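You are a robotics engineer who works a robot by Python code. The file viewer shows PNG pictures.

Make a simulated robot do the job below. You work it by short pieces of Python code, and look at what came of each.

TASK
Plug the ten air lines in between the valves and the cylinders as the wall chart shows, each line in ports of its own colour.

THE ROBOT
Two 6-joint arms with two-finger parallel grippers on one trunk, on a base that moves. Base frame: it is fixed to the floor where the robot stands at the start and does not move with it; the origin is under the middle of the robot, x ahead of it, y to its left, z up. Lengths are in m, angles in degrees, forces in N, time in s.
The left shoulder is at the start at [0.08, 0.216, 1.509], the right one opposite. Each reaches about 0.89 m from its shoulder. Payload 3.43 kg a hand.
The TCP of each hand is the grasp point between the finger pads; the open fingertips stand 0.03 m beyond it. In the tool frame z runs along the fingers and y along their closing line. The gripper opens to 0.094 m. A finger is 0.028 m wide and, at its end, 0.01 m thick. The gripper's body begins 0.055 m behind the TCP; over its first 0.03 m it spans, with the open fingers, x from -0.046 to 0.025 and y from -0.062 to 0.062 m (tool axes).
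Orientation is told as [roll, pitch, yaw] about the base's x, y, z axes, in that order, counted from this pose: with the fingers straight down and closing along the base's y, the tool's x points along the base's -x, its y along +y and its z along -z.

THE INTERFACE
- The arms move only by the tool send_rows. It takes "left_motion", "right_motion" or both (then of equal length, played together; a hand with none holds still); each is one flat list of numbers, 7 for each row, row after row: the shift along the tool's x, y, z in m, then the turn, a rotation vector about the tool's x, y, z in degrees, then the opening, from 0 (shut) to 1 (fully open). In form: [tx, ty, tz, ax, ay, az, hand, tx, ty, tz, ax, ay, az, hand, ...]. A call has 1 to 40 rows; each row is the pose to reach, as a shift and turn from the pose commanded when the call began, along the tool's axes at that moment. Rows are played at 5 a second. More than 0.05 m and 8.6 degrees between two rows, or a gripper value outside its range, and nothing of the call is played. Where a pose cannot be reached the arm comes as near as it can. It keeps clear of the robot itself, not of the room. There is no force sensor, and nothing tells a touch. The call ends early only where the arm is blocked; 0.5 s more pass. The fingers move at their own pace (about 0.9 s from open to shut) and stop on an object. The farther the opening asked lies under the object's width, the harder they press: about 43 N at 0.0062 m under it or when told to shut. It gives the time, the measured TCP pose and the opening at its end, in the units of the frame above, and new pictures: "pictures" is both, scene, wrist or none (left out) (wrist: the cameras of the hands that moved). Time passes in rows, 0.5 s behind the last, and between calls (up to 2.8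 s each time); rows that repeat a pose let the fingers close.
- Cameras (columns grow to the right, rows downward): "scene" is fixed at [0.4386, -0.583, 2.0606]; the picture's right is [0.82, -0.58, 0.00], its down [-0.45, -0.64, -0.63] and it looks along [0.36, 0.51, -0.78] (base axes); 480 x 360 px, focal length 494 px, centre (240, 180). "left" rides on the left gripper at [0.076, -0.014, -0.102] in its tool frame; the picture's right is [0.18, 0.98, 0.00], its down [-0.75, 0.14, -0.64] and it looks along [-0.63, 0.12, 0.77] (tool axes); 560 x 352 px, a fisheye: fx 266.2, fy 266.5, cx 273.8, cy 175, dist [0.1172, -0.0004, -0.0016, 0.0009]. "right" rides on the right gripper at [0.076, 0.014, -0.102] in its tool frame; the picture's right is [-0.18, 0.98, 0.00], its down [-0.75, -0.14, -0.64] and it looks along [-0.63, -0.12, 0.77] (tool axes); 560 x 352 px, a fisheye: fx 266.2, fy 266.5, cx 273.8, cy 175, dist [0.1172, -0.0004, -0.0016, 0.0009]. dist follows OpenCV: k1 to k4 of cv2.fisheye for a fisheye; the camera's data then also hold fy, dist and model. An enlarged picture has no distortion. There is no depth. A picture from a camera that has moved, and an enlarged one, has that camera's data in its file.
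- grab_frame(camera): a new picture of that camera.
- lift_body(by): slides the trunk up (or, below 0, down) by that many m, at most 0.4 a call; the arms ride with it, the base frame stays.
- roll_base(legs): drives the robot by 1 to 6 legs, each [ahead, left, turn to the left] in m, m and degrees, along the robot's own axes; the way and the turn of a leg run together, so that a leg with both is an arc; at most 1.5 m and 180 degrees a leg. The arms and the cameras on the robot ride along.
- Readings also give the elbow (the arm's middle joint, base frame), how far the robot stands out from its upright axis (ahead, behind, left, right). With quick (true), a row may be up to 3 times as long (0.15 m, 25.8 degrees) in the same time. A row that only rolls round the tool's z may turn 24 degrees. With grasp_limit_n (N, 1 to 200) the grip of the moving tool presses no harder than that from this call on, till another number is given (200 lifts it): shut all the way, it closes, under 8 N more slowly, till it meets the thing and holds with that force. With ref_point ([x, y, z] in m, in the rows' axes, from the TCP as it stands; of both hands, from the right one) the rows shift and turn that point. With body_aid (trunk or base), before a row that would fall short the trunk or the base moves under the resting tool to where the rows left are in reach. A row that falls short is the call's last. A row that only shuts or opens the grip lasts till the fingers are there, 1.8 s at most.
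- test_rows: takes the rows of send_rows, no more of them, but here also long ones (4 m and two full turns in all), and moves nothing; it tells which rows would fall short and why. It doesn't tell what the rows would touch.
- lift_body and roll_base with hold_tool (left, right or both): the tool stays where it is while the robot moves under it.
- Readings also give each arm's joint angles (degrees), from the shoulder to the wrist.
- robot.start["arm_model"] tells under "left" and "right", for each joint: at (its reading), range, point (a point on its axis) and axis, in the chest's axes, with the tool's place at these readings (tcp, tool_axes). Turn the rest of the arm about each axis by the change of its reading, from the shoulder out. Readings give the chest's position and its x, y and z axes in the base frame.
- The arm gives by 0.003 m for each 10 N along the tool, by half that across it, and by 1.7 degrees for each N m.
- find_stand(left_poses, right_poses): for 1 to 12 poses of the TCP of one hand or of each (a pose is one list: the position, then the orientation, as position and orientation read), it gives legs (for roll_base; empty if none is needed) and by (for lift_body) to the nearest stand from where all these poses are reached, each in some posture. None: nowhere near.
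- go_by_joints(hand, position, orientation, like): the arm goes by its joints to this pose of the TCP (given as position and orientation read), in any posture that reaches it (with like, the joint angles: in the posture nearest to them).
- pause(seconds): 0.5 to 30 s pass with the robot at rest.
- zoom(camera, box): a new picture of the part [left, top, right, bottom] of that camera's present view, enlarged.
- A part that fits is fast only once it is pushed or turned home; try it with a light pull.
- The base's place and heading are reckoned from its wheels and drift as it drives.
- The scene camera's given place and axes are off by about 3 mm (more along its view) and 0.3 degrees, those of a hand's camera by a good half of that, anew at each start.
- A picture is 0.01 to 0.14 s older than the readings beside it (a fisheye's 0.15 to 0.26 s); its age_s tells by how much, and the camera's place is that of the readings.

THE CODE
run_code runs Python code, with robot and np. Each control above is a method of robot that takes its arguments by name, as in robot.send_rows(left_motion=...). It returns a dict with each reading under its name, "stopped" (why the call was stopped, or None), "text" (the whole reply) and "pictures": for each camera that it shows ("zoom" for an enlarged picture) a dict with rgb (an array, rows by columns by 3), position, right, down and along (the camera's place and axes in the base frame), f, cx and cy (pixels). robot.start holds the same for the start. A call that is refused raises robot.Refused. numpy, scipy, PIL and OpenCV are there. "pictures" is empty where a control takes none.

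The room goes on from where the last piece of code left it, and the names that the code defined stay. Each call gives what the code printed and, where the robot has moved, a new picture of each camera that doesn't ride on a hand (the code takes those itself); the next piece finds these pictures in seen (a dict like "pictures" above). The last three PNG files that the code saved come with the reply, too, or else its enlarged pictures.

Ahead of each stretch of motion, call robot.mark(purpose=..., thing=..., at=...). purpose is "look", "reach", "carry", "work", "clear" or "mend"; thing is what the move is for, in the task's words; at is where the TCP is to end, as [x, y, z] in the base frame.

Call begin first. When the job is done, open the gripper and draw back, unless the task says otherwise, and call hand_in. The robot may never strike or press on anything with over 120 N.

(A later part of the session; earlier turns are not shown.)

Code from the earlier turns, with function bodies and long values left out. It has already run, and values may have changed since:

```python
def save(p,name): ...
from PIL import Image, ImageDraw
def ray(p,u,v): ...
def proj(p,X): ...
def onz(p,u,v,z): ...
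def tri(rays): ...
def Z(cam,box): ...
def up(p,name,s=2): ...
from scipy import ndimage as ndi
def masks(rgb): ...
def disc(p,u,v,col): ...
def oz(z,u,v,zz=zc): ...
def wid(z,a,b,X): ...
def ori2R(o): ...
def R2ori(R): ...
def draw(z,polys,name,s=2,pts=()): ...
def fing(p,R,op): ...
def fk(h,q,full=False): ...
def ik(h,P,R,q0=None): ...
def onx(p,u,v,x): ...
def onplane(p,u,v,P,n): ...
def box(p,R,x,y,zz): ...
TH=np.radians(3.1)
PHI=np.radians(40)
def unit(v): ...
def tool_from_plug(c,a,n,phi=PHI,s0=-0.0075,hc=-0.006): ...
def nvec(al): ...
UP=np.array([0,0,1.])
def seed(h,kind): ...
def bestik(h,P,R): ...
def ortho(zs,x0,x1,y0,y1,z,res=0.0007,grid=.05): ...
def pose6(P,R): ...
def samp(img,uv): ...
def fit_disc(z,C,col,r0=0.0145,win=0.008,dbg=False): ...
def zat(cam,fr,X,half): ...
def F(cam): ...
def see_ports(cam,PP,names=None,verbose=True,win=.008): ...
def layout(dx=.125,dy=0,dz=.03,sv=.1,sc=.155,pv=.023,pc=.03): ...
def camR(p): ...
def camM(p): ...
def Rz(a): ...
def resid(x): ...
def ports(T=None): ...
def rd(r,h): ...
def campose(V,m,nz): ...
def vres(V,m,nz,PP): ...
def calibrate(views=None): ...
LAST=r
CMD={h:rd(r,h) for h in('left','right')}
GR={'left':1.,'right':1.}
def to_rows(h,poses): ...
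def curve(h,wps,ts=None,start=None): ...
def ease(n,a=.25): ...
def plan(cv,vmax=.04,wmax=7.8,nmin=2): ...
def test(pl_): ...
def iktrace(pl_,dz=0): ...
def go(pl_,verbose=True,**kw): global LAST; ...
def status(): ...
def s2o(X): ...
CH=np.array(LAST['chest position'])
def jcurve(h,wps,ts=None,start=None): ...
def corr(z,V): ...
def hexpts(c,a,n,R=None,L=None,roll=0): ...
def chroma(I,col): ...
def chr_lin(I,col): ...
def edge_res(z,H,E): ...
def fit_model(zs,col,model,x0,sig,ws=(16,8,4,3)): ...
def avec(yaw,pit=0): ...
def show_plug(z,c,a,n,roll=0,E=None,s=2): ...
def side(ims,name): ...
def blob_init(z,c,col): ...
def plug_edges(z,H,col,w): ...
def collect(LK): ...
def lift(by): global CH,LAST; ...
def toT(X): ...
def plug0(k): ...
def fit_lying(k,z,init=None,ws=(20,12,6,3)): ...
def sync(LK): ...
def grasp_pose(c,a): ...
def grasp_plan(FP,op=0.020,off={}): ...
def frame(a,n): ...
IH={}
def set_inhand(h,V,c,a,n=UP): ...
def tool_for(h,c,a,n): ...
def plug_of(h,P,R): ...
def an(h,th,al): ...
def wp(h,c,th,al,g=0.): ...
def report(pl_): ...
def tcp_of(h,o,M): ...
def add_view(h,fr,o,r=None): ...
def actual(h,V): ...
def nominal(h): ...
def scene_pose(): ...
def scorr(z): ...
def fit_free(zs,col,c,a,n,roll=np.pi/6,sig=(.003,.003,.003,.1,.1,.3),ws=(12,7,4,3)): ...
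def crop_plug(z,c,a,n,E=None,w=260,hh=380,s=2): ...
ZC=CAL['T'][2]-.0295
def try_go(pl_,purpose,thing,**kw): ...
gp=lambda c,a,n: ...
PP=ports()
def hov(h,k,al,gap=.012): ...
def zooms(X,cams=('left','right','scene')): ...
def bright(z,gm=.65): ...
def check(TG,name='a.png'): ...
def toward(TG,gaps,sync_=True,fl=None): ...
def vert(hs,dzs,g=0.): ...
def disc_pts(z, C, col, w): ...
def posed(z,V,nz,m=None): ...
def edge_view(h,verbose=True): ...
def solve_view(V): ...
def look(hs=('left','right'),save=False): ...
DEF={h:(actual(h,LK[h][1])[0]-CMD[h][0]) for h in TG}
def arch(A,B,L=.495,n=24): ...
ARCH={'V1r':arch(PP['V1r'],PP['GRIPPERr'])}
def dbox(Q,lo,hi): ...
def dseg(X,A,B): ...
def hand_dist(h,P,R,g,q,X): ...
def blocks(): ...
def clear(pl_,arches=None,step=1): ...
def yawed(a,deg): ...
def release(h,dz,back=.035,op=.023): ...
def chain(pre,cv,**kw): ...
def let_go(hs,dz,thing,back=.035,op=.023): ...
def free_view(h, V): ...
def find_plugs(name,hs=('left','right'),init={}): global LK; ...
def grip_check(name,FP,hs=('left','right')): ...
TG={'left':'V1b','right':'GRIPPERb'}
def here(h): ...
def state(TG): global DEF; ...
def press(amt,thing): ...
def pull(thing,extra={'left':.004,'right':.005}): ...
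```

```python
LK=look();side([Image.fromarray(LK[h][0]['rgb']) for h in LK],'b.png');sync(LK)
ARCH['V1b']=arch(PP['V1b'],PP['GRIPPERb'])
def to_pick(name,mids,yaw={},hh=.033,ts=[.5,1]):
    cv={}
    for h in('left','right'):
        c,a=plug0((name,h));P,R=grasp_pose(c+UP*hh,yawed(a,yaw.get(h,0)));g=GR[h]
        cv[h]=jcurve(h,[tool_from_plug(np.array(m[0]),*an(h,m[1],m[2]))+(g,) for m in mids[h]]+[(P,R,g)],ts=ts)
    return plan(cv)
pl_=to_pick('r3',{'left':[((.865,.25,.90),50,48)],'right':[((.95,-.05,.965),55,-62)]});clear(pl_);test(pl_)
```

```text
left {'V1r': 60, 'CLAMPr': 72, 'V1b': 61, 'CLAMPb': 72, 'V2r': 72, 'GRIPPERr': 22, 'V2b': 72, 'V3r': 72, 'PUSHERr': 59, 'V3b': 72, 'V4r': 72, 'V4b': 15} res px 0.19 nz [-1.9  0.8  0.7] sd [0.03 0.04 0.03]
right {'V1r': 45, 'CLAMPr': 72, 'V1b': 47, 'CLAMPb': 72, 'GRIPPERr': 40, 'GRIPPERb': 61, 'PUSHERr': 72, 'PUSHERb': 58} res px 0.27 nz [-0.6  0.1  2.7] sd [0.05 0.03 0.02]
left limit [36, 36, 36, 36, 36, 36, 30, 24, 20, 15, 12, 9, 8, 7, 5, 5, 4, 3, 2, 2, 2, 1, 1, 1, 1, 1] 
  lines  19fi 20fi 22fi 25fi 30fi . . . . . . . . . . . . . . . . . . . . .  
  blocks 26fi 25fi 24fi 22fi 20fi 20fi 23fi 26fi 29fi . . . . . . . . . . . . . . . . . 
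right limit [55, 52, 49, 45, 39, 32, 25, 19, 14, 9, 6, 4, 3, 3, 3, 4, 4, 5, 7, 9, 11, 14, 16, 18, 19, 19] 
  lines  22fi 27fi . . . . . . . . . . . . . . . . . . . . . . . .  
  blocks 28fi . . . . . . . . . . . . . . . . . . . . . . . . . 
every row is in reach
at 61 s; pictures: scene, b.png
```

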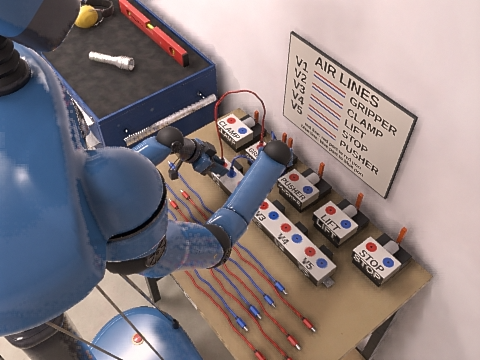

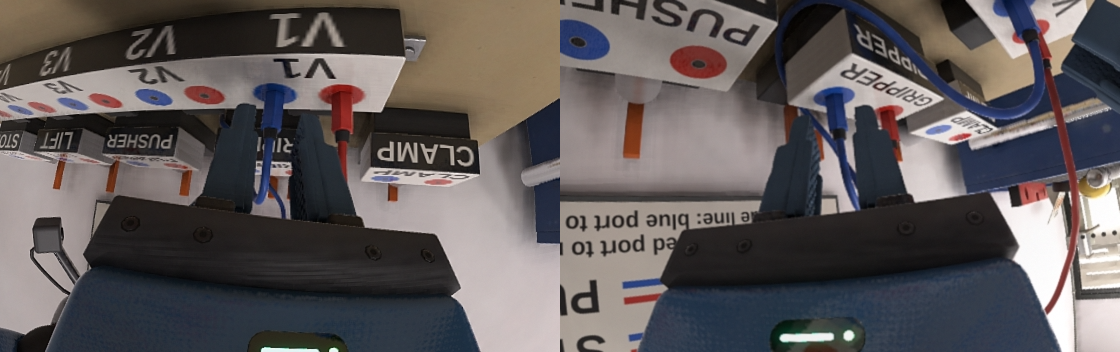

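```python
for dz in(.05,.068):
    ch=CH+UP*dz;print(dz)
    for h,k,als in[('right','LIFTr',(-25,-40)),('right','LIFTb',(-25,-40)),('right','STOPr',(-25,-40)),('right','STOPb',(-25,-40)),('left','PUSHERb',(35,50)),('left','PUSHERr',(35,50)),('left','CLAMPb',(20,40)),('left','CLAMPr',(20,40)),('right','V2r',(-10,))]:
        print(' ',k,[ (al,lambda o:'X' if o[1]>2e-3 else round(o[0][3]))[1](bestik(h,tool_from_plug(PP[k]+UP*.005,-UP,nvec(al))[0]-ch,tool_from_plug(PP[k],-UP,nvec(al))[1])) for al in als],end='')
    print()
    for k in[('r3','left'),('r2','left'),('r1','left'),('r0','left'),('b0','left'),('b0','right'),('b1','right')]:
        c,a=plug0(k);P,R=grasp_pose(c+UP*.03,a);o=ik(k[1],P-ch,R,[-20,0,0,90,-47,-105,-75]);print(' ',k,'X%.3f'%o[1] if o[1]>2e-3 else round(o[2]),end='')
    print()
```

```text
0.05
  LIFTr [66, 59]  LIFTb [65, 57]  STOPr [59, 47]  STOPb [51, 33]  PUSHERb [59, 53]  PUSHERr [65, 58]  CLAMPb [71, 60]  CLAMPr [66, 53]  V2r [66]
  ('r3', 'left') 9  ('r2', 'left') 4  ('r1', 'left') X0.045  ('r0', 'left') X0.029  ('b0', 'left') 15  ('b0', 'right') 5  ('b1', 'right') 8
0.068
  LIFTr [62, 54]  LIFTb [61, 51]  STOPr [54, 39]  STOPb [45, 12]  PUSHERb [54, 47]  PUSHERr [60, 53]  CLAMPb [67, 55]  CLAMPr [62, 47]  V2r [61]
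  ('r3', 'left') 11  ('r2', 'left') 7  ('r1', 'left') 1  ('r0', 'left') 1  ('b0', 'left') 17  ('b0', 'right') 8  ('b1', 'right') 11
at 61 s; pictures: none, as the robot has not moved
```

```python
robot.mark(purpose='reach',thing='second red air line',at=[float(x) for x in CMD['left'][0]+UP*.068])
lift(.068);CH=np.array(LAST['chest position'])
pl_=to_pick('r3',{'left':[((.86,.25,.925),48,52)],'right':[((.945,-.07,.98),52,-64)]});clear(pl_)
r=try_go(pl_,'reach','second red air line (both plugs)')
```

```text
left [0.9292 0.2411 1.0011] err mm [ 1.4  0.1 -2.6] deg [-0.02  0.09  0.03] open 0.0235 [1.7, -11.2, 0.0, 110.8, 11.2, -61.5, -19.3]
right [1.0691 0.1495 1.0343] err mm [-0.1  1.5  0.5] deg [ 0.04 -0.01 -0.08] open 0.0237 [-24.5, 26.8, 0.0, 68.1, 19.5, -59.7, -31.3]
chest [0.4369, 0.0485, 1.5077] t 62.1
left limit [36, 36, 36, 36, 37, 35, 30, 25, 21, 18, 15, 14, 13, 13, 12, 12, 12, 11, 11, 11, 11, 11, 11, 11] 
  lines  12fi 13fi 14fi 19fi 27fi . . . . . . . . . . . . . . . . . . .  
  blocks . . . . . . . . . . . . . . . . . . . . . . . . 
right limit [55, 52, 49, 44, 39, 32, 26, 20, 16, 13, 11, 10, 10, 10, 11, 12, 13, 16, 18, 21, 24, 26, 27, 27] 
  lines  22fi 30fi . . . . . . . . . . . . . . . . . . . . . .  
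  blocks . . . . . . . . . . . . . . . . . . . . . . . . 
left [0.8263 0.241  0.9008] err mm [ 2.2  0.7 -2.1] deg [-0.29 -0.15 -0.05] open 0.0235 [-29.6, 4.6, 0.0, 71.2, -41.4, -103.8, -57.0]
right [ 0.8638 -0.2528  0.9038] err mm [1.3 1.4 0.9] deg [-0.  -0.   0.2] open 0.0237 [-11.6, 1.3, 0.0, 75.3, -49.3, -87.6, -74.5]
chest [0.4369, 0.0483, 1.5077] t 67.3
at 67 s; pictures: scene
```

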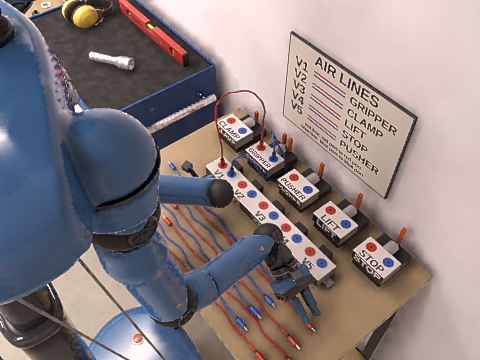

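```python
FP=find_plugs('r3')
def gaps(FP,col):
    # nearest neighbouring line on each side of the grip, from the hand picture
    for h,(c,a) in FP.items():
        fq=corr(LK[h][0],LK[h][1]);b=unit(np.cross(a,UP));b*=np.sign(b[0]);out=[]
        for s in(-.02,-.007,.005,.02):
            t=np.arange(-.045,.0451,.0005);X=c+a*s+t[:,None]*b;X[:,2]=ZC-.003
            I=samp(fq['rgb'],proj(fq,X));m=(chroma(I,'r')>.2)|(chroma(I,'b')>.24);lab,n=ndi.label(m)
            out.append((s,[round(1e3*t[lab==i].mean(),1) for i in range(1,n+1) if abs(t[lab==i].mean())>.011]))
        print(h,out)
gaps(FP,'r');up(Z('scene',[190,80,330,200]),'c.png')
```

```text
left {'V1r': 61, 'CLAMPr': 64, 'V1b': 60} res px 0.18 nz [-0.3  0.4  0.4] sd [0.13 0.1  0.23]
right {} res px None nz [0. 0. 0.] sd None
left actual-cmd [ 3.2 -0.5 -0.3]
('r3', 'left') [0.822  0.2602 0.8472] moved [-1.   0.2] yaw 94.5 roll 30.0 res 0.04 67
right actual-cmd [0.6 0.1 0.1]
('r3', 'right') [ 0.8613 -0.2716  0.8472] moved [-2.4  2.4] yaw -85.5 roll 30.0 res 0.04 65
left [(-0.02, [np.float64(-44.2)]), (-0.007, [np.float64(-43.7)]), (0.005, [np.float64(-43.7)]), (0.02, [np.float64(-26.5)])]
right [(-0.02, []), (-0.007, []), (0.005, []), (0.02, [])]
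at 67 s; pictures: a.png, b.png, c.png
```

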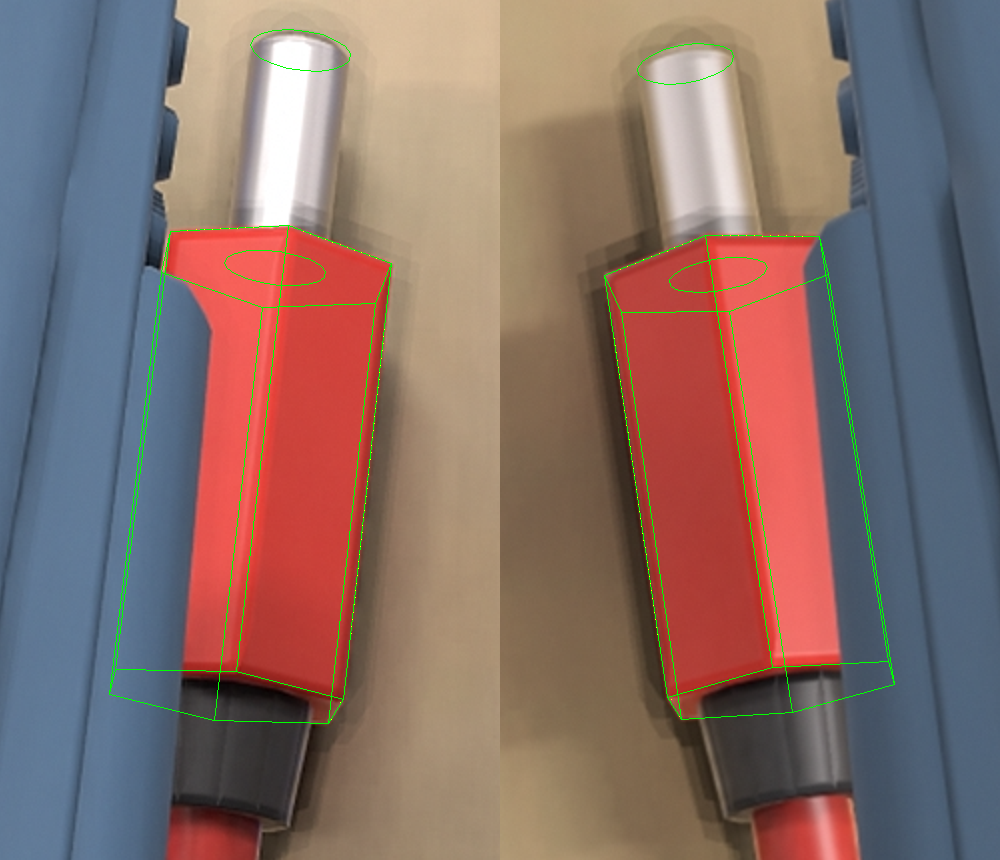

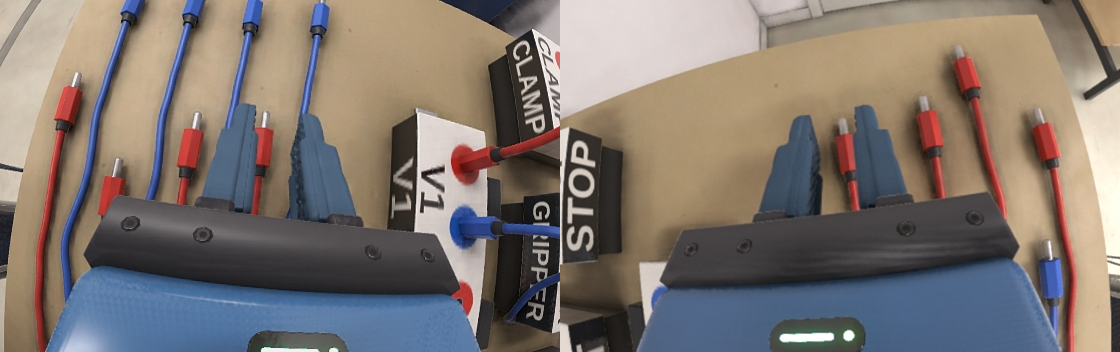

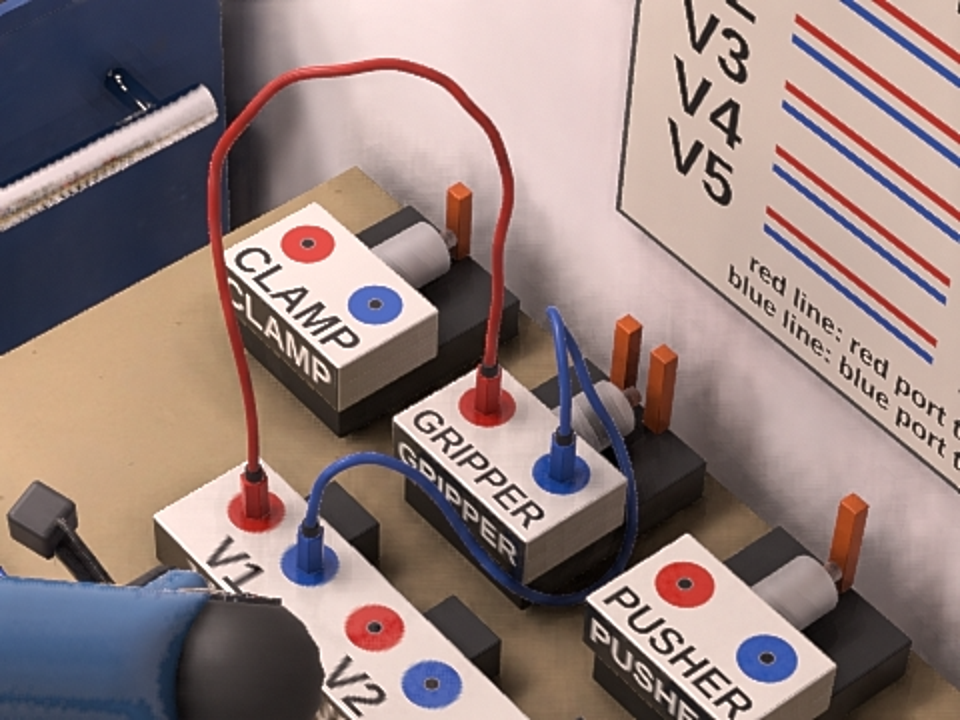

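```python
sync(LK);pl_=grasp_plan(FP,op=.019,off={'left':(.0005,0,0)})
r=try_go(pl_,'reach','second red air line (both plugs)')
```

```text
left [0.8233 0.2415 0.8698] err mm [-0.8  1.  -0.1] deg [ 0.2   0.01 -0.55] open 0.0133 [-29.7, 7.4, 0.0, 61.1, -40.4, -99.4, -51.6]
right [ 0.8601 -0.2528  0.8699] err mm [ 0.4 -1.  -0. ] deg [-0.29 -0.09 -0.14] open 0.0135 [-12.2, 2.7, 0.0, 66.9, -50.3, -82.7, -69.3]
chest [0.4366, 0.0482, 1.5077] t 69.3
at 69 s; pictures: scene
```

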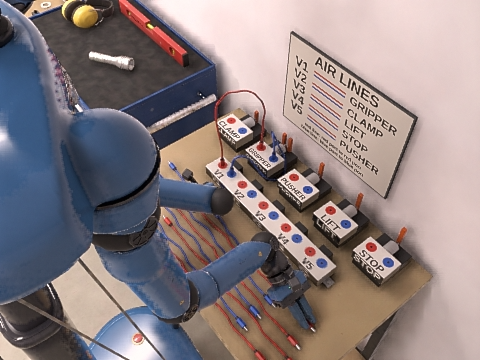

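```python
grip_check('r3',FP)
```

```text
left {'V1r': 61, 'V1b': 60} res px 0.23 nz [-0.2  0.6  1. ] sd [0.16 0.33 0.33]
right {} res px None nz [0. 0. 0.] sd None
left actual-cmd [ 0.4 -0.3  1.6] z 0.8715
('r3', 'left') [0.8227 0.2608 0.8472] moved [-0.3  0.8] yaw 94.0 roll 27.0 res 0.12 70
left in hand [-5.5 -0.2 31.6] axis [0.6389 0.0026 0.7693]
   s0 -7.4 depth 4.9
right actual-cmd [ 0.6 -0.6 -0. ] z 0.8699
('r3', 'right') [ 0.8617 -0.2715  0.8472] moved [-0.2  0.8] yaw -85.9 roll 29.0 res 0.19 72
right in hand [-5.3  0.2 29.2] axis [0.6386 0.0077 0.7695]
   s0 -5.8 depth 6.5
at 69 s; pictures: a.png, b.png
```

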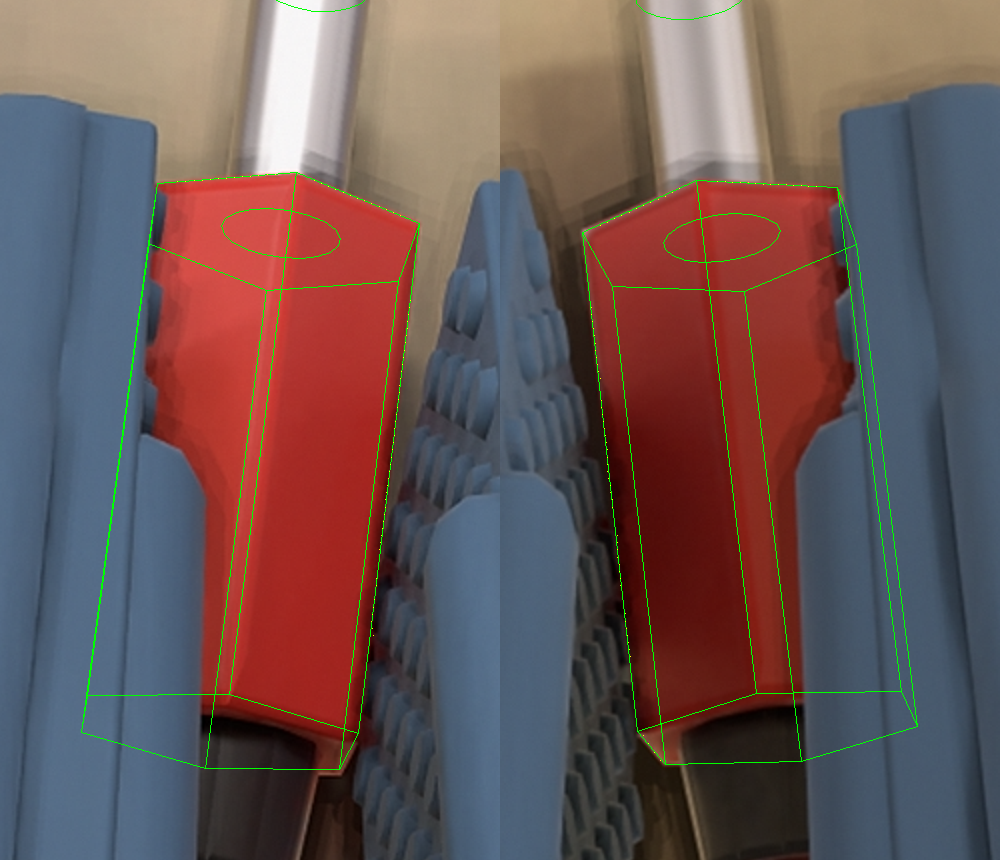

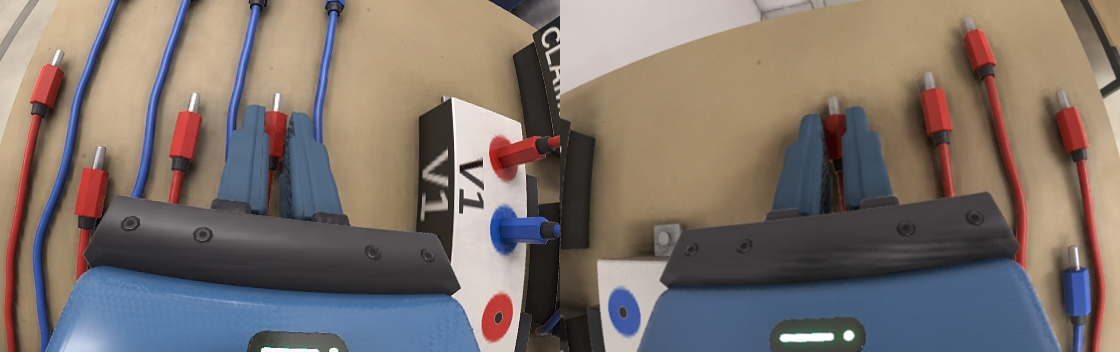

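```python
def grip_check(name,FP,hs=('left','right'),depth=.0059):
    global ZC
    LK.update(look(hs));ims=[];Z0=ZC
    for h in hs:
        fr,V=LK[h];free_view(h,V);P,R=actual(h,V);print(h,'actual-cmd',((P-CMD[h][0])*1e3).round(1),'z %.4f'%P[2],'reading z',LAST[h+'_position'][2])
        ZC=(P+R@np.array([-.014,0,.029]))[2]+depth
        c=P+R@np.array([-.0052,0,.0302]);c[2]=ZC;a=R@np.array([np.sin(PHI),0,np.cos(PHI)]);a=unit([a[0],a[1],0])
        z=corr(zat(h,fr,c+a*.004,46),V);c,a,im=fit_lying((name,h),z,(c,a),ws=(24,14,6,3));ims.append(im)
        set_inhand(h,V,c,a);d=IH[h][0]-[-.014,0,.029];ZC=Z0
        print('   s0 %.1f depth %.1f'%(-1e3*(d@[np.sin(PHI),0,np.cos(PHI)]),1e3*(d@[np.cos(PHI),0,-np.sin(PHI)])))
    side(ims,'a.png');side([Image.fromarray(LK[h][0]['rgb']) for h in hs],'b.png')
grip_check('r3',FP)
def alpha_of(v): return np.degrees(np.arctan2(v[1],-v[0])+TH)
def carry_plan(TG,AL,k3,k4,ts=[.12,.32,.56,.8,1],mid2=(.008,0),z12=(.866,.89),extra=None,**kw):
    L,R=here('left'),here('right');mid=(L+R)/2;e=unit(L-R);S_=np.linalg.norm(L-R);W={'left':[],'right':[]}
    a0={h:alpha_of(plug_of(h,*CMD[h])[1]) for h in W}
    for th,ds,z,dm in((18,.009,z12[0],(0,0)),(45,.046,z12[1],mid2)):
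        for h,s in(('left',1),('right',-1)):
            c=mid+np.r_[dm,0]+s*e*(S_-ds)/2;c[2]=z;W[h].append(wp(h,c,th,a0[h]))
    for k in [k3,k4]+(extra or []):
        for h in W: W[h].append(wp(h,*k[h]))
    for h in W: W[h].append(hov(h,TG[h],AL[h],.008))
    return plan({h:jcurve(h,W[h],ts=ts) for h in W},vmax=kw.get('vmax',.042),wmax=kw.get('wmax',8))
TG={'left':'V3r','right':'LIFTr'};AL={'left':12,'right':-32}
pl_=carry_plan(TG,AL,{'left':((.875,.19,.92),70,72),'right':((.95,-.215,.935),70,-82)},{'left':((.945,.115,.935),88,34),'right':((1.06,-.14,.965),88,-52)})
clear(pl_);report(pl_);test(pl_)
```

```text
left {'V1r': 61, 'V1b': 59} res px 0.25 nz [-0.2  0.6  1. ] sd [0.16 0.33 0.34]
right {} res px None nz [0. 0. 0.] sd None
left actual-cmd [ 0.4 -0.3  1.6] z 0.8716 reading z 0.8698
('r3', 'left') [0.8226 0.2603 0.8482] moved [-0.4  0.4] yaw 93.9 roll 27.0 res 0.07 72
left in hand [-5.  -0.3 30.6] axis [0.639  0.0031 0.7692]
   s0 -7.0 depth 5.9
right actual-cmd [ 0.6 -0.6 -0. ] z 0.8699 reading z 0.8699
('r3', 'right') [ 0.8617 -0.2717  0.8465] moved [-0.2  0.5] yaw -86.0 roll 28.0 res 0.19 69
right in hand [-5.6  0.1 29.9] axis [0.6386 0.0083 0.7695]
   s0 -6.1 depth 5.9
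left limit [16, 16, 16, 16, 16, 17, 17, 17, 18, 18, 19, 20, 20, 21, 22, 22, 23, 24, 25, 27, 30, 36, 43, 47, 47, 48, 49, 50, 52, 54, 56, 57, 59, 60, 60, 60] 
  lines  . . . . . . . . . . . . . . . . . . . . . . . . . . . . . . . . . . . .  
  blocks . . . . . . . . . . . . . . . . . . . . . . . . . . . . . . 29fi 26fi 24fi 24fi 23fi 23fi 
right limit [32, 32, 32, 32, 32, 32, 32, 32, 31, 29, 27, 26, 24, 23, 21, 20, 19, 18, 17, 17, 19, 21, 25, 29, 34, 38, 42, 45, 49, 52, 55, 57, 59, 60, 61, 61] 
  lines  . . . . . . . . . . . . . . . . . . . . . . . . . . . . . . . . . . . .  
  blocks . . . . . . . . . . . . . . . . . . . . . . . . . . . . . . . 27fi 25fi 24fi 22fi 22fi 
0 [0.822 0.261 0.847] [ 0.861 -0.271  0.847] sep 0.533 tilt [1, 1] wrists 0.18
2 [0.822 0.26  0.849] [ 0.86  -0.271  0.849] sep 0.533 tilt [3, 3] wrists 0.19
4 [0.822 0.259 0.854] [ 0.859 -0.27   0.855] sep 0.531 tilt [8, 8] wrists 0.22
6 [0.822 0.257 0.863] [ 0.859 -0.268  0.864] sep 0.526 tilt [15, 15] wrists 0.27
8 [0.823 0.253 0.872] [ 0.864 -0.264  0.871] sep 0.519 tilt [24, 24] wrists 0.32
10 [0.826 0.248 0.882] [ 0.865 -0.26   0.881] sep 0.510 tilt [35, 35] wrists 0.39
12 [0.831 0.239 0.89 ] [ 0.867 -0.249  0.89 ] sep 0.489 tilt [44, 44] wrists 0.45
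14 [0.841 0.221 0.895] [ 0.884 -0.236  0.898] sep 0.459 tilt [54, 53] wrists 0.49
16 [0.855 0.202 0.908] [ 0.916 -0.229  0.914] sep 0.435 tilt [63, 61] wrists 0.54
18 [0.871 0.191 0.919] [ 0.945 -0.22   0.932] sep 0.418 tilt [69, 68] wrists 0.57
20 [0.889 0.185 0.92 ] [ 0.966 -0.2    0.942] sep 0.393 tilt [71, 74] wrists 0.57
22 [0.919 0.162 0.923] [ 1.004 -0.174  0.953] sep 0.348 tilt [77, 80] wrists 0.54
24 [0.941 0.131 0.932] [ 1.043 -0.15   0.964] sep 0.301 tilt [85, 86] wrists 0.50
26 [0.947 0.105 0.934] [ 1.071 -0.132  0.963] sep 0.269 tilt [87, 88] wrists 0.46
28 [0.957 0.092 0.925] [ 1.091 -0.11   0.957] sep 0.244 tilt [87, 88] wrists 0.41
30 [0.968 0.085 0.917] [ 1.103 -0.089  0.95 ] sep 0.222 tilt [88, 89] wrists 0.36
32 [0.976 0.079 0.913] [ 1.11  -0.074  0.944] sep 0.206 tilt [89, 89] wrists 0.32
34 [0.98  0.076 0.911] [ 1.113 -0.066  0.942] sep 0.197 tilt [90, 90] wrists 0.30
every row is in reach
at 69 s; pictures: scene, a.png, b.png
```

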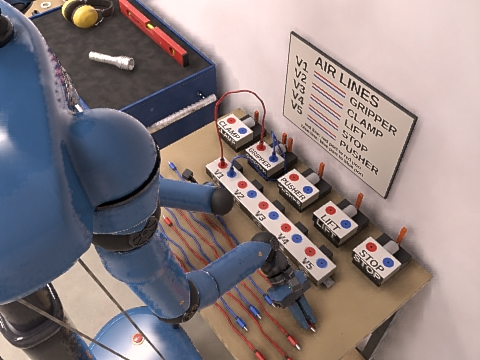

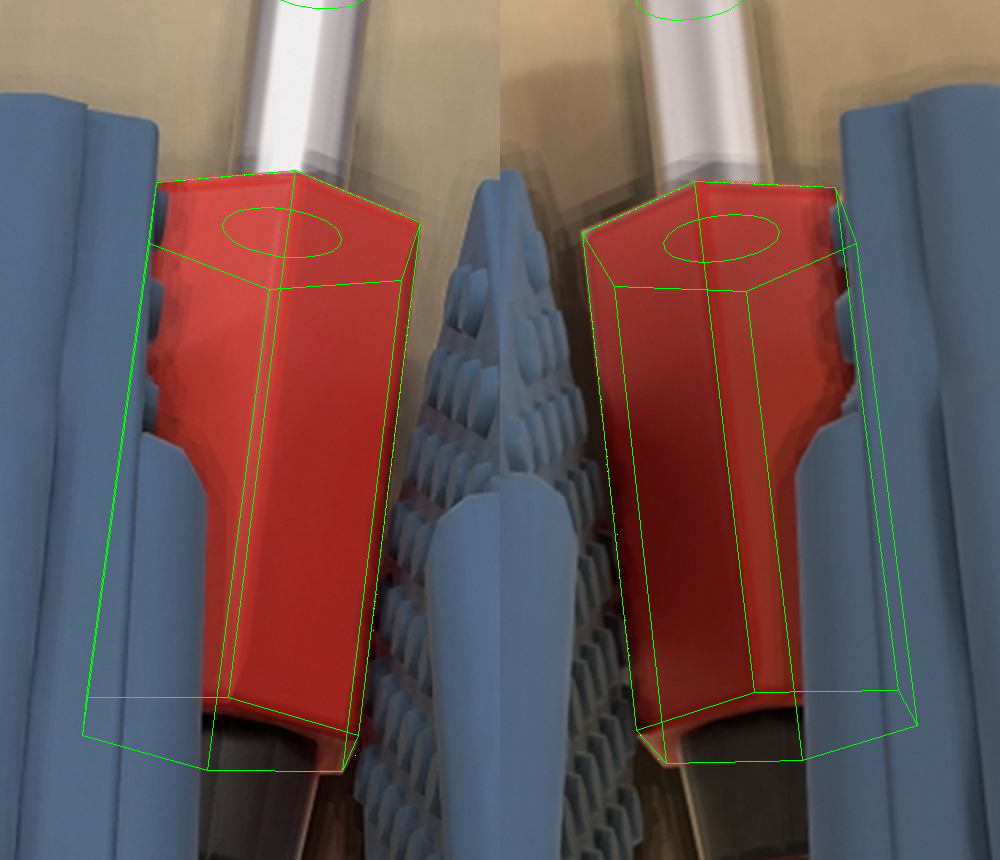

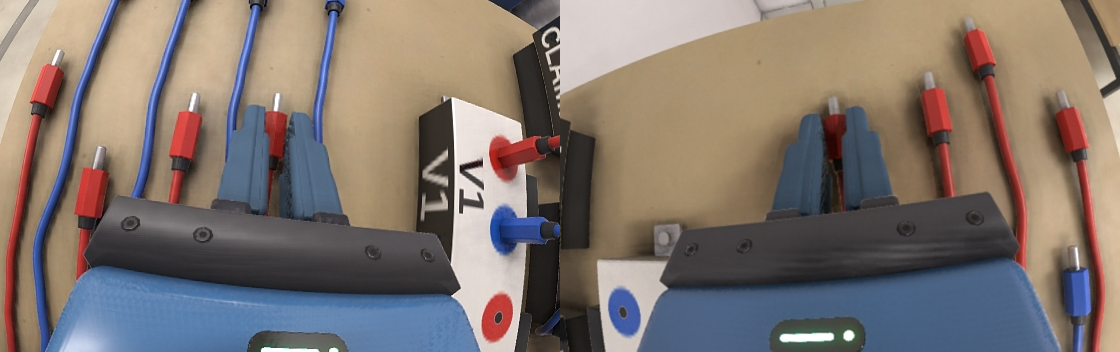

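```python
r=try_go(pl_,'carry','red air line to V3 and LIFT')
```

```text
left [0.9549 0.081  0.9294] err mm [-2.2  1.1 -2.3] deg [-0.13  0.04 -0.75] open 0.0132 [-27.7, -0.5, 0.0, 87.1, -14.8, -49.3, 24.0]
right [ 1.0934 -0.0783  0.9596] err mm [-0.3  0.4 -1.2] deg [-0.11 -0.22  0.03] open 0.0135 [-1.9, 19.4, 0.0, 66.8, 25.1, -53.9, -42.5]
chest [0.4369, 0.0483, 1.5077] t 76.8
at 77 s; pictures: scene
```

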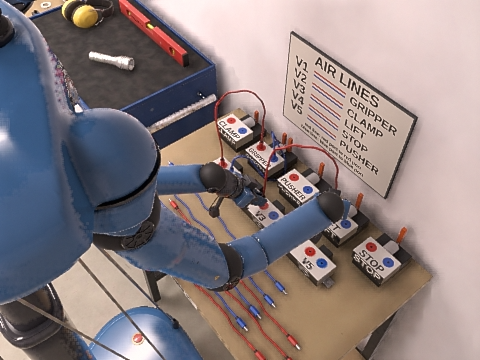

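```python
state(TG);side([Image.fromarray(LK[h][0]['rgb']) for h in LK],'b.png')
```

```text
left {'V1r': 36, 'CLAMPr': 49, 'V1b': 55, 'V2r': 72, 'GRIPPERr': 34, 'V2b': 72, 'GRIPPERb': 46, 'V3r': 67, 'V3b': 72, 'V4r': 72, 'LIFTr': 60, 'V4b': 72, 'V5r': 72, 'V5b': 72} res px 0.35 nz [-1.5  0.8  1.1] sd [0.03 0.03 0.02]
right {'V2r': 21, 'GRIPPERr': 42, 'V2b': 30, 'GRIPPERb': 21, 'V3r': 50, 'PUSHERr': 72, 'PUSHERb': 72, 'LIFTr': 69, 'LIFTb': 72, 'STOPr': 45} res px 0.29 nz [ 0.4 -1.8  0.1] sd [0.05 0.02 0.02]
left V3r tip-port mm [-3.61 -0.1   7.14]  n 3.55 b -0.70 tilt [-0.1 -0.1]
right LIFTr tip-port mm [ 1.44 -1.51  8.45]  n -0.31 b -2.06 tilt [ 0.1 -0.2]
give mm {'left': array([-3.5,  0.2, -0.8]), 'right': array([ 1.4, -1.4,  0.5])}
at 77 s; pictures: a.png, b.png
```

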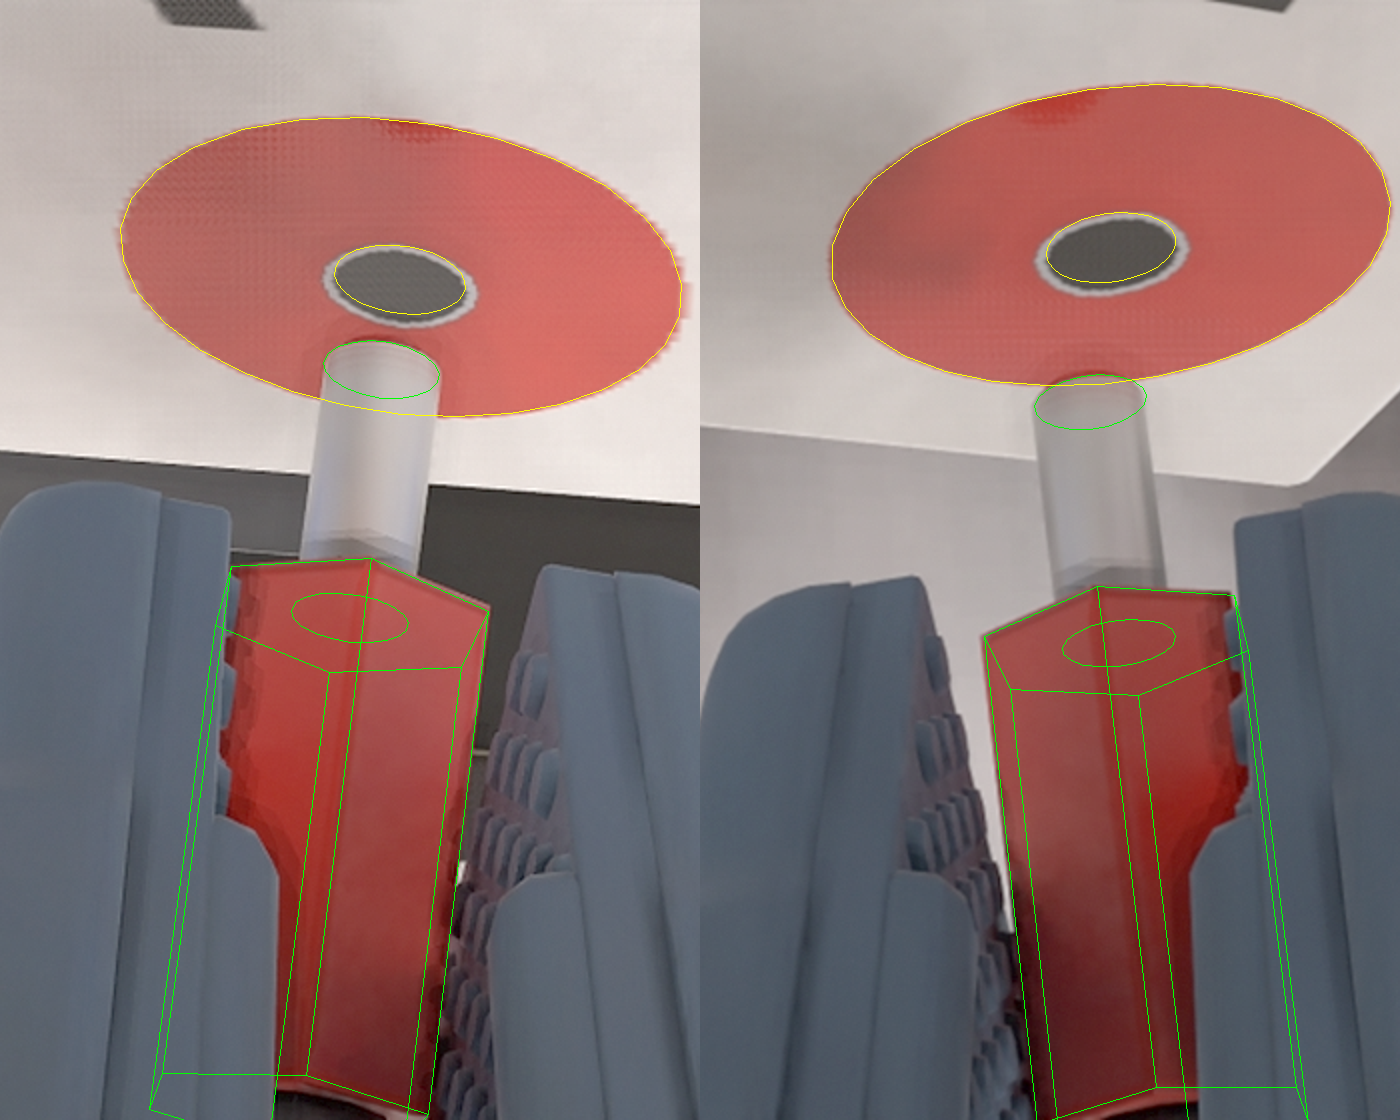

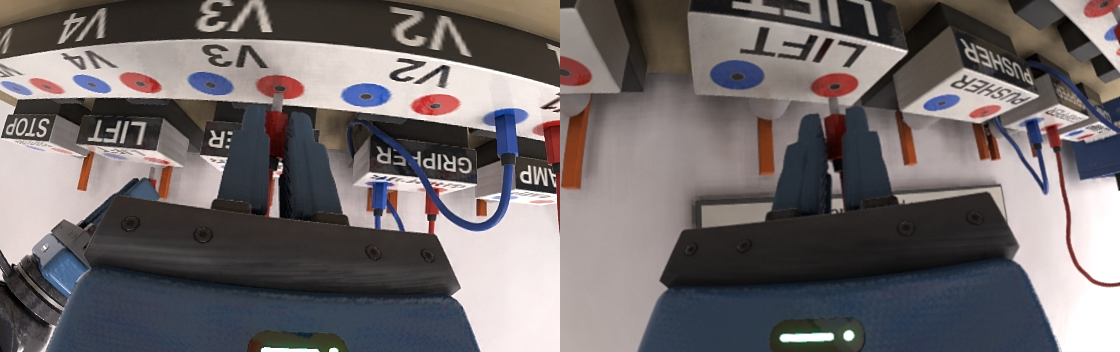

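```python
r=try_go(toward(TG,[.006,.004,.002,0,-.002,-.004],fl=[.6]),'work','red air line into V3 and LIFT')
```

```text
left [0.9585 0.082  0.9191] err mm [ 1.3  1.8 -0.6] deg [-0.24 -0.15 -0.06] open 0.0132 [-27.3, 0.3, 0.0, 84.4, -15.1, -47.1, 24.3]
right [ 1.0947 -0.0769  0.95  ] err mm [0.9 1.8 1.2] deg [ 0.01 -0.26 -0.09] open 0.0135 [-1.9, 19.7, 0.0, 64.1, 26.0, -51.5, -43.9]
chest [0.4369, 0.0486, 1.5078] t 78.3
at 78 s; pictures: scene
```

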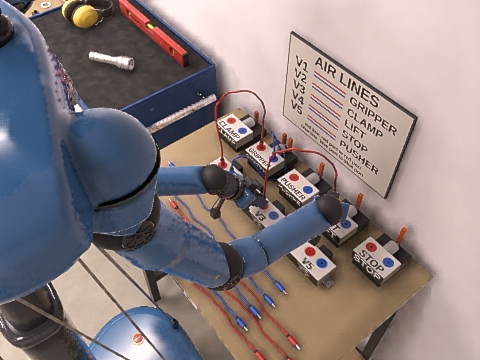

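```python
state(TG)
```

```text
left {'V1r': 32, 'V1b': 49, 'V2r': 72, 'GRIPPERr': 19, 'V2b': 72, 'GRIPPERb': 46, 'V3r': 66, 'V3b': 72, 'V4r': 72, 'LIFTr': 30, 'V4b': 72, 'V5r': 72, 'V5b': 44} res px 0.4 nz [-1.2  0.7 -0.1] sd [0.03 0.03 0.02]
right {'GRIPPERr': 35, 'V2b': 13, 'GRIPPERb': 19, 'V3r': 45, 'PUSHERr': 72, 'V3b': 44, 'PUSHERb': 72, 'LIFTr': 64, 'LIFTb': 72, 'STOPr': 37} res px 0.28 nz [-0.1 -0.5  0.5] sd [0.04 0.03 0.02]
left V3r tip-port mm [ 1.09  0.16 -2.69]  n -1.04 b 0.34 tilt [ 0.  -0.1]
right LIFTr tip-port mm [ 1.15  0.88 -2.79]  n -1.45 b 0.06 tilt [ 0.3 -0.1]
give mm {'left': array([1.1, 0.2, 1.3]), 'right': array([0.9, 1. , 1.1])}
at 78 s; pictures: a.png
```

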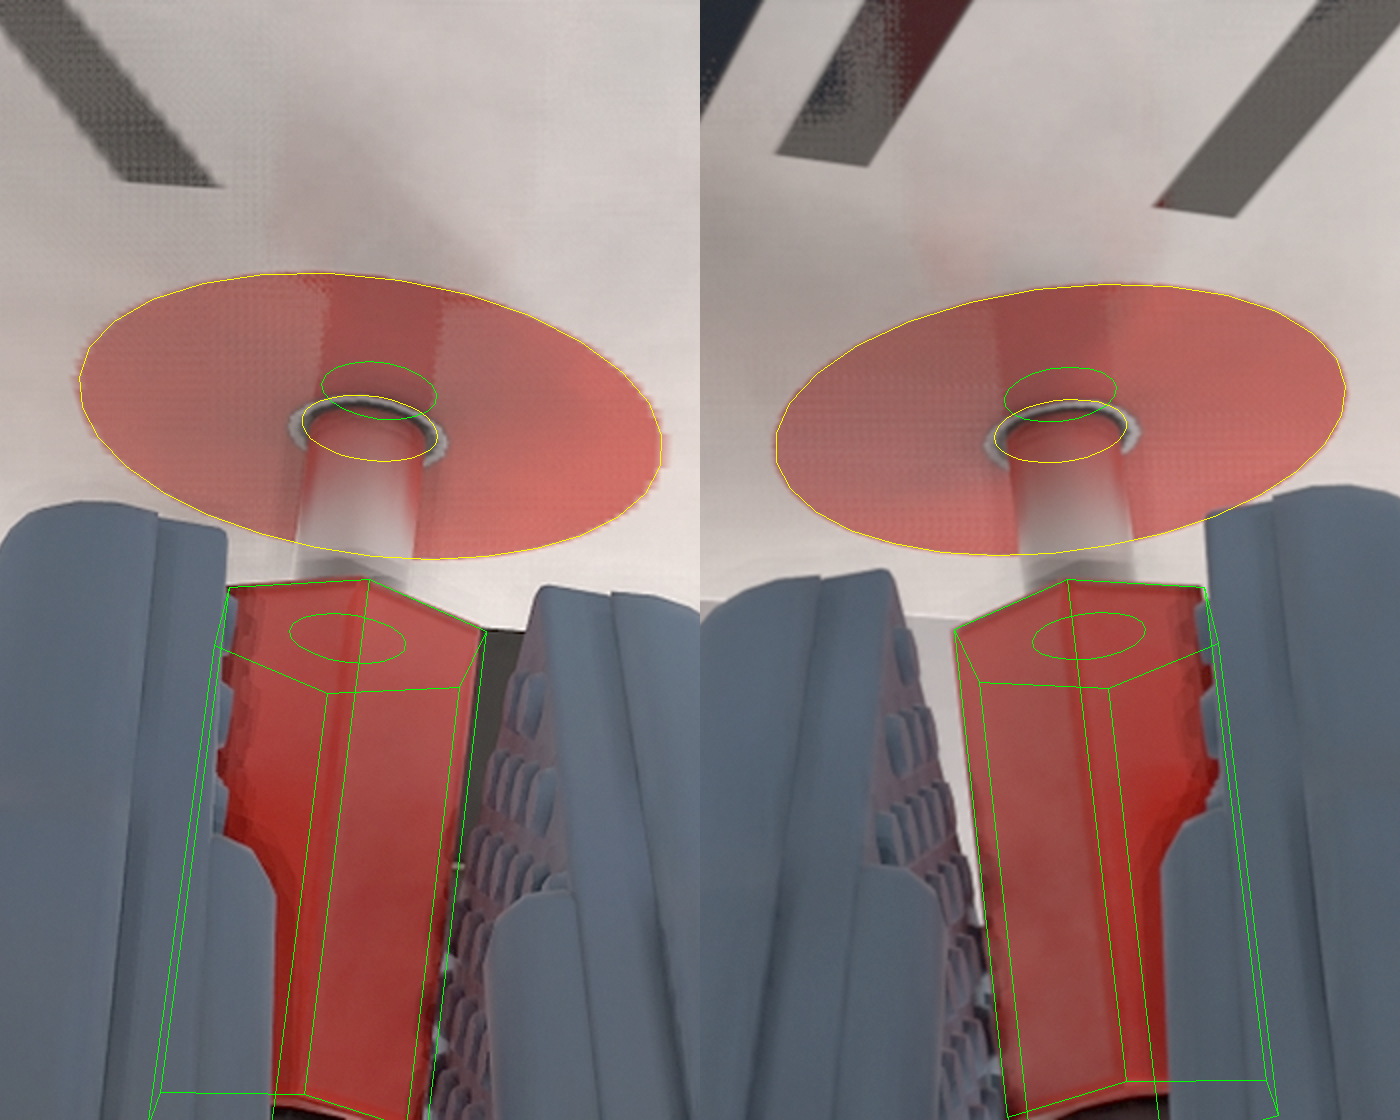

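```python
def press(amt,thing):
    pl_={}
    for h,d in amt.items():
        P,R=CMD[h];lat=DEF[h]*[.6,.6,0]
        pl_[h]=[(P+lat-UP*d*f,R,0.) for f in(.2,.45,.68,.86,1,1)]
    return try_go(pl_,'work',thing)
r=press({'left':.0175,'right':.0195},'red air line into V3 and LIFT')
```

```text
left [0.9585 0.0802 0.9094] err mm [ 0.7 -0.1  7.2] deg [-0.18 -1.17  0.03] open 0.0132 [-27.4, 0.8, 0.0, 80.9, -16.5, -43.7, 25.7]
right [ 1.0935 -0.0765  0.9378] err mm [-0.8  1.7  8.5] deg [ 0.22 -1.21 -0.31] open 0.0135 [-1.8, 20.5, 0.0, 60.0, 27.8, -48.0, -46.2]
chest [0.4326, 0.049, 1.5076] t 79.7
at 80 s; pictures: scene
```

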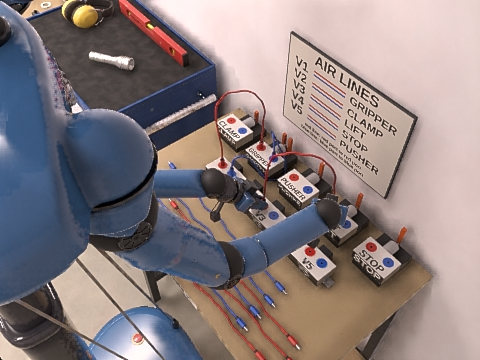

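```python
state(TG)
```

```text
left {'V1r': 30, 'V1b': 41, 'V2r': 72, 'V2b': 72, 'V3b': 71, 'V4r': 72, 'V4b': 72, 'V5r': 72, 'V5b': 30} res px 0.26 nz [-0.1  0.4  0.5] sd [0.04 0.04 0.02]
right {'GRIPPERr': 17, 'V2b': 14, 'GRIPPERb': 20, 'V3r': 24, 'PUSHERr': 72, 'V3b': 49, 'PUSHERb': 72, 'LIFTb': 72, 'STOPr': 34} res px 0.19 nz [ 0.5  0.4 -0.9] sd [0.04 0.03 0.02]
left V3r tip-port mm [  1.12   0.1  -13.91]  n -1.08 b 0.28 tilt [ 0.8 -0.2]
right LIFTr tip-port mm [  1.24   0.92 -14.02]  n -1.54 b 0.04 tilt [1.1 0.1]
give mm {'left': array([-0.1,  0.1,  7.3]), 'right': array([-0.2,  0.3,  9.1])}
at 80 s; pictures: a.png
```

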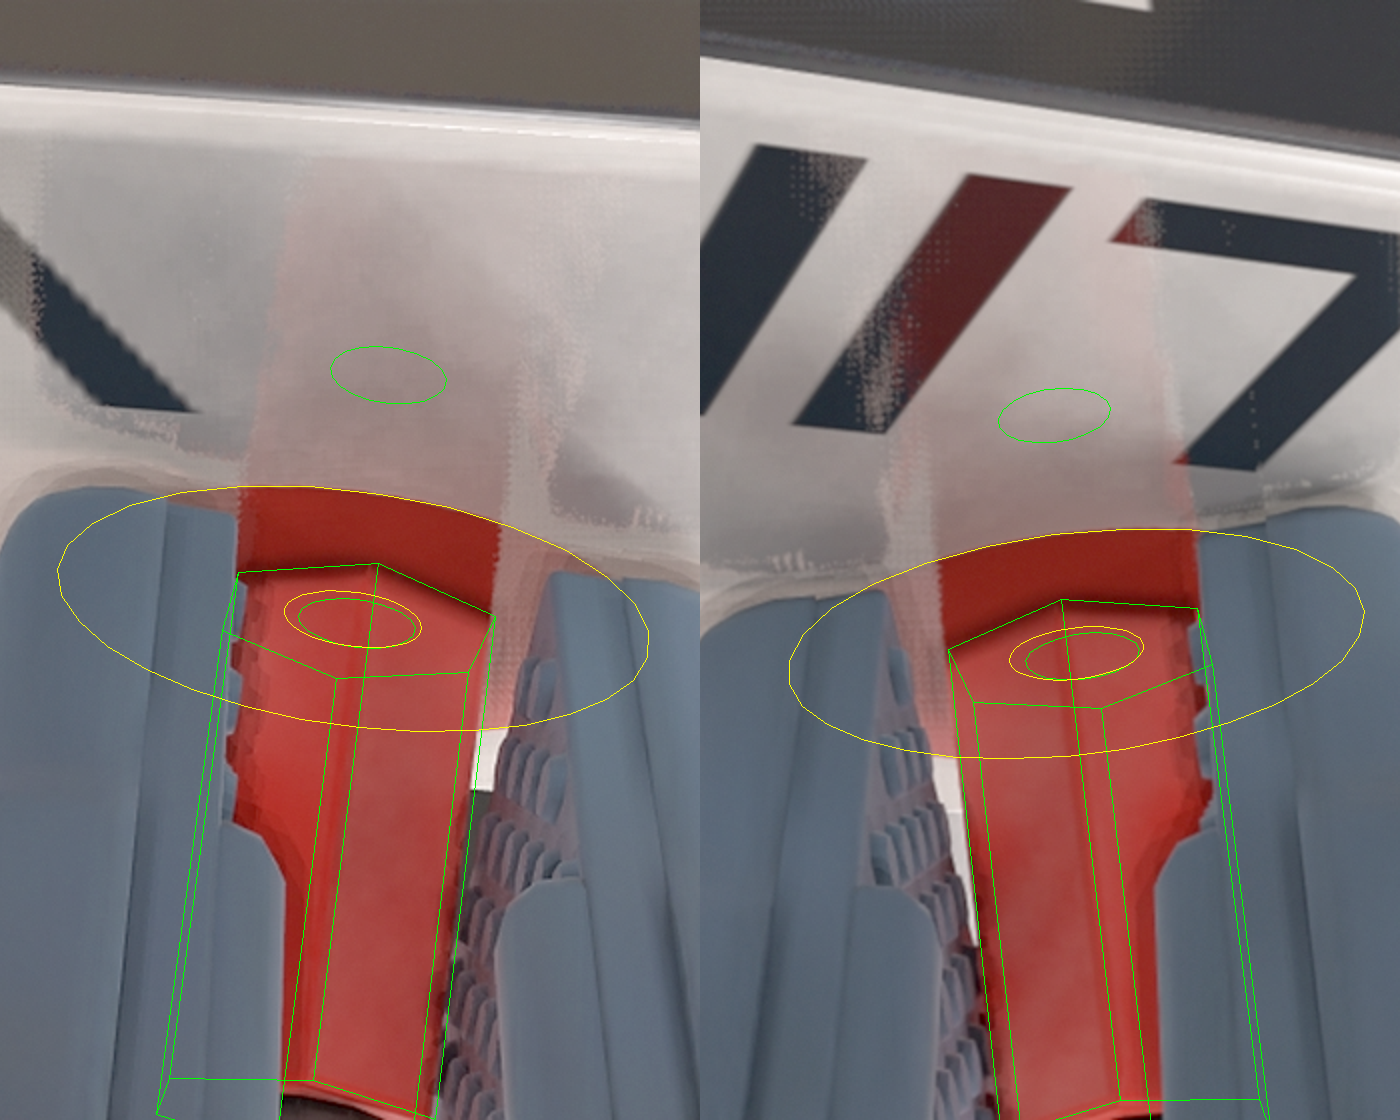

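```python
r=pull('red air line')
```

```text
left [0.9582 0.0807 0.9101] err mm [ 0.4  0.4 -3.3] deg [-0.05  0.53  0.11] open 0.0132 [-27.3, 0.6, 0.0, 82.5, -15.2, -46.1, 24.6]
right [ 1.0944 -0.0751  0.939 ] err mm [ 0.1  3.1 -4.4] deg [-0.22  0.07 -0.29] open 0.0135 [-2.1, 20.0, 0.0, 62.1, 26.1, -50.3, -44.3]
chest [0.4411, 0.0481, 1.5064] t 80.5
at 81 s; pictures: scene
```

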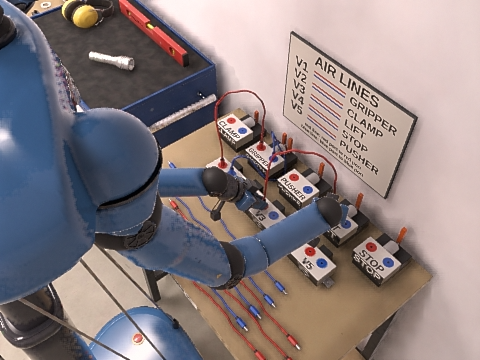

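```python
state(TG)
```

```text
left {'V1r': 30, 'V1b': 42, 'V2r': 72, 'V2b': 72, 'V3b': 72, 'V4r': 72, 'V4b': 72, 'V5r': 72, 'V5b': 29} res px 0.26 nz [-0.7 -0.2 -0.1] sd [0.04 0.04 0.02]
right {'GRIPPERr': 24, 'GRIPPERb': 19, 'V3r': 24, 'PUSHERr': 72, 'V3b': 49, 'PUSHERb': 72, 'LIFTb': 72, 'STOPr': 33} res px 0.2 nz [-0.1 -0.6  0.1] sd [0.04 0.03 0.02]
left V3r tip-port mm [  0.98   0.14 -13.82]  n -0.94 b 0.30 tilt [-0.3 -0. ]
right LIFTr tip-port mm [  1.16   0.83 -14.11]  n -1.43 b 0.01 tilt [ 0.  -0.2]
give mm {'left': array([ 0.6,  0.1, -3.5]), 'right': array([ 0.6,  0.4, -4.7])}
at 81 s; pictures: a.png
```

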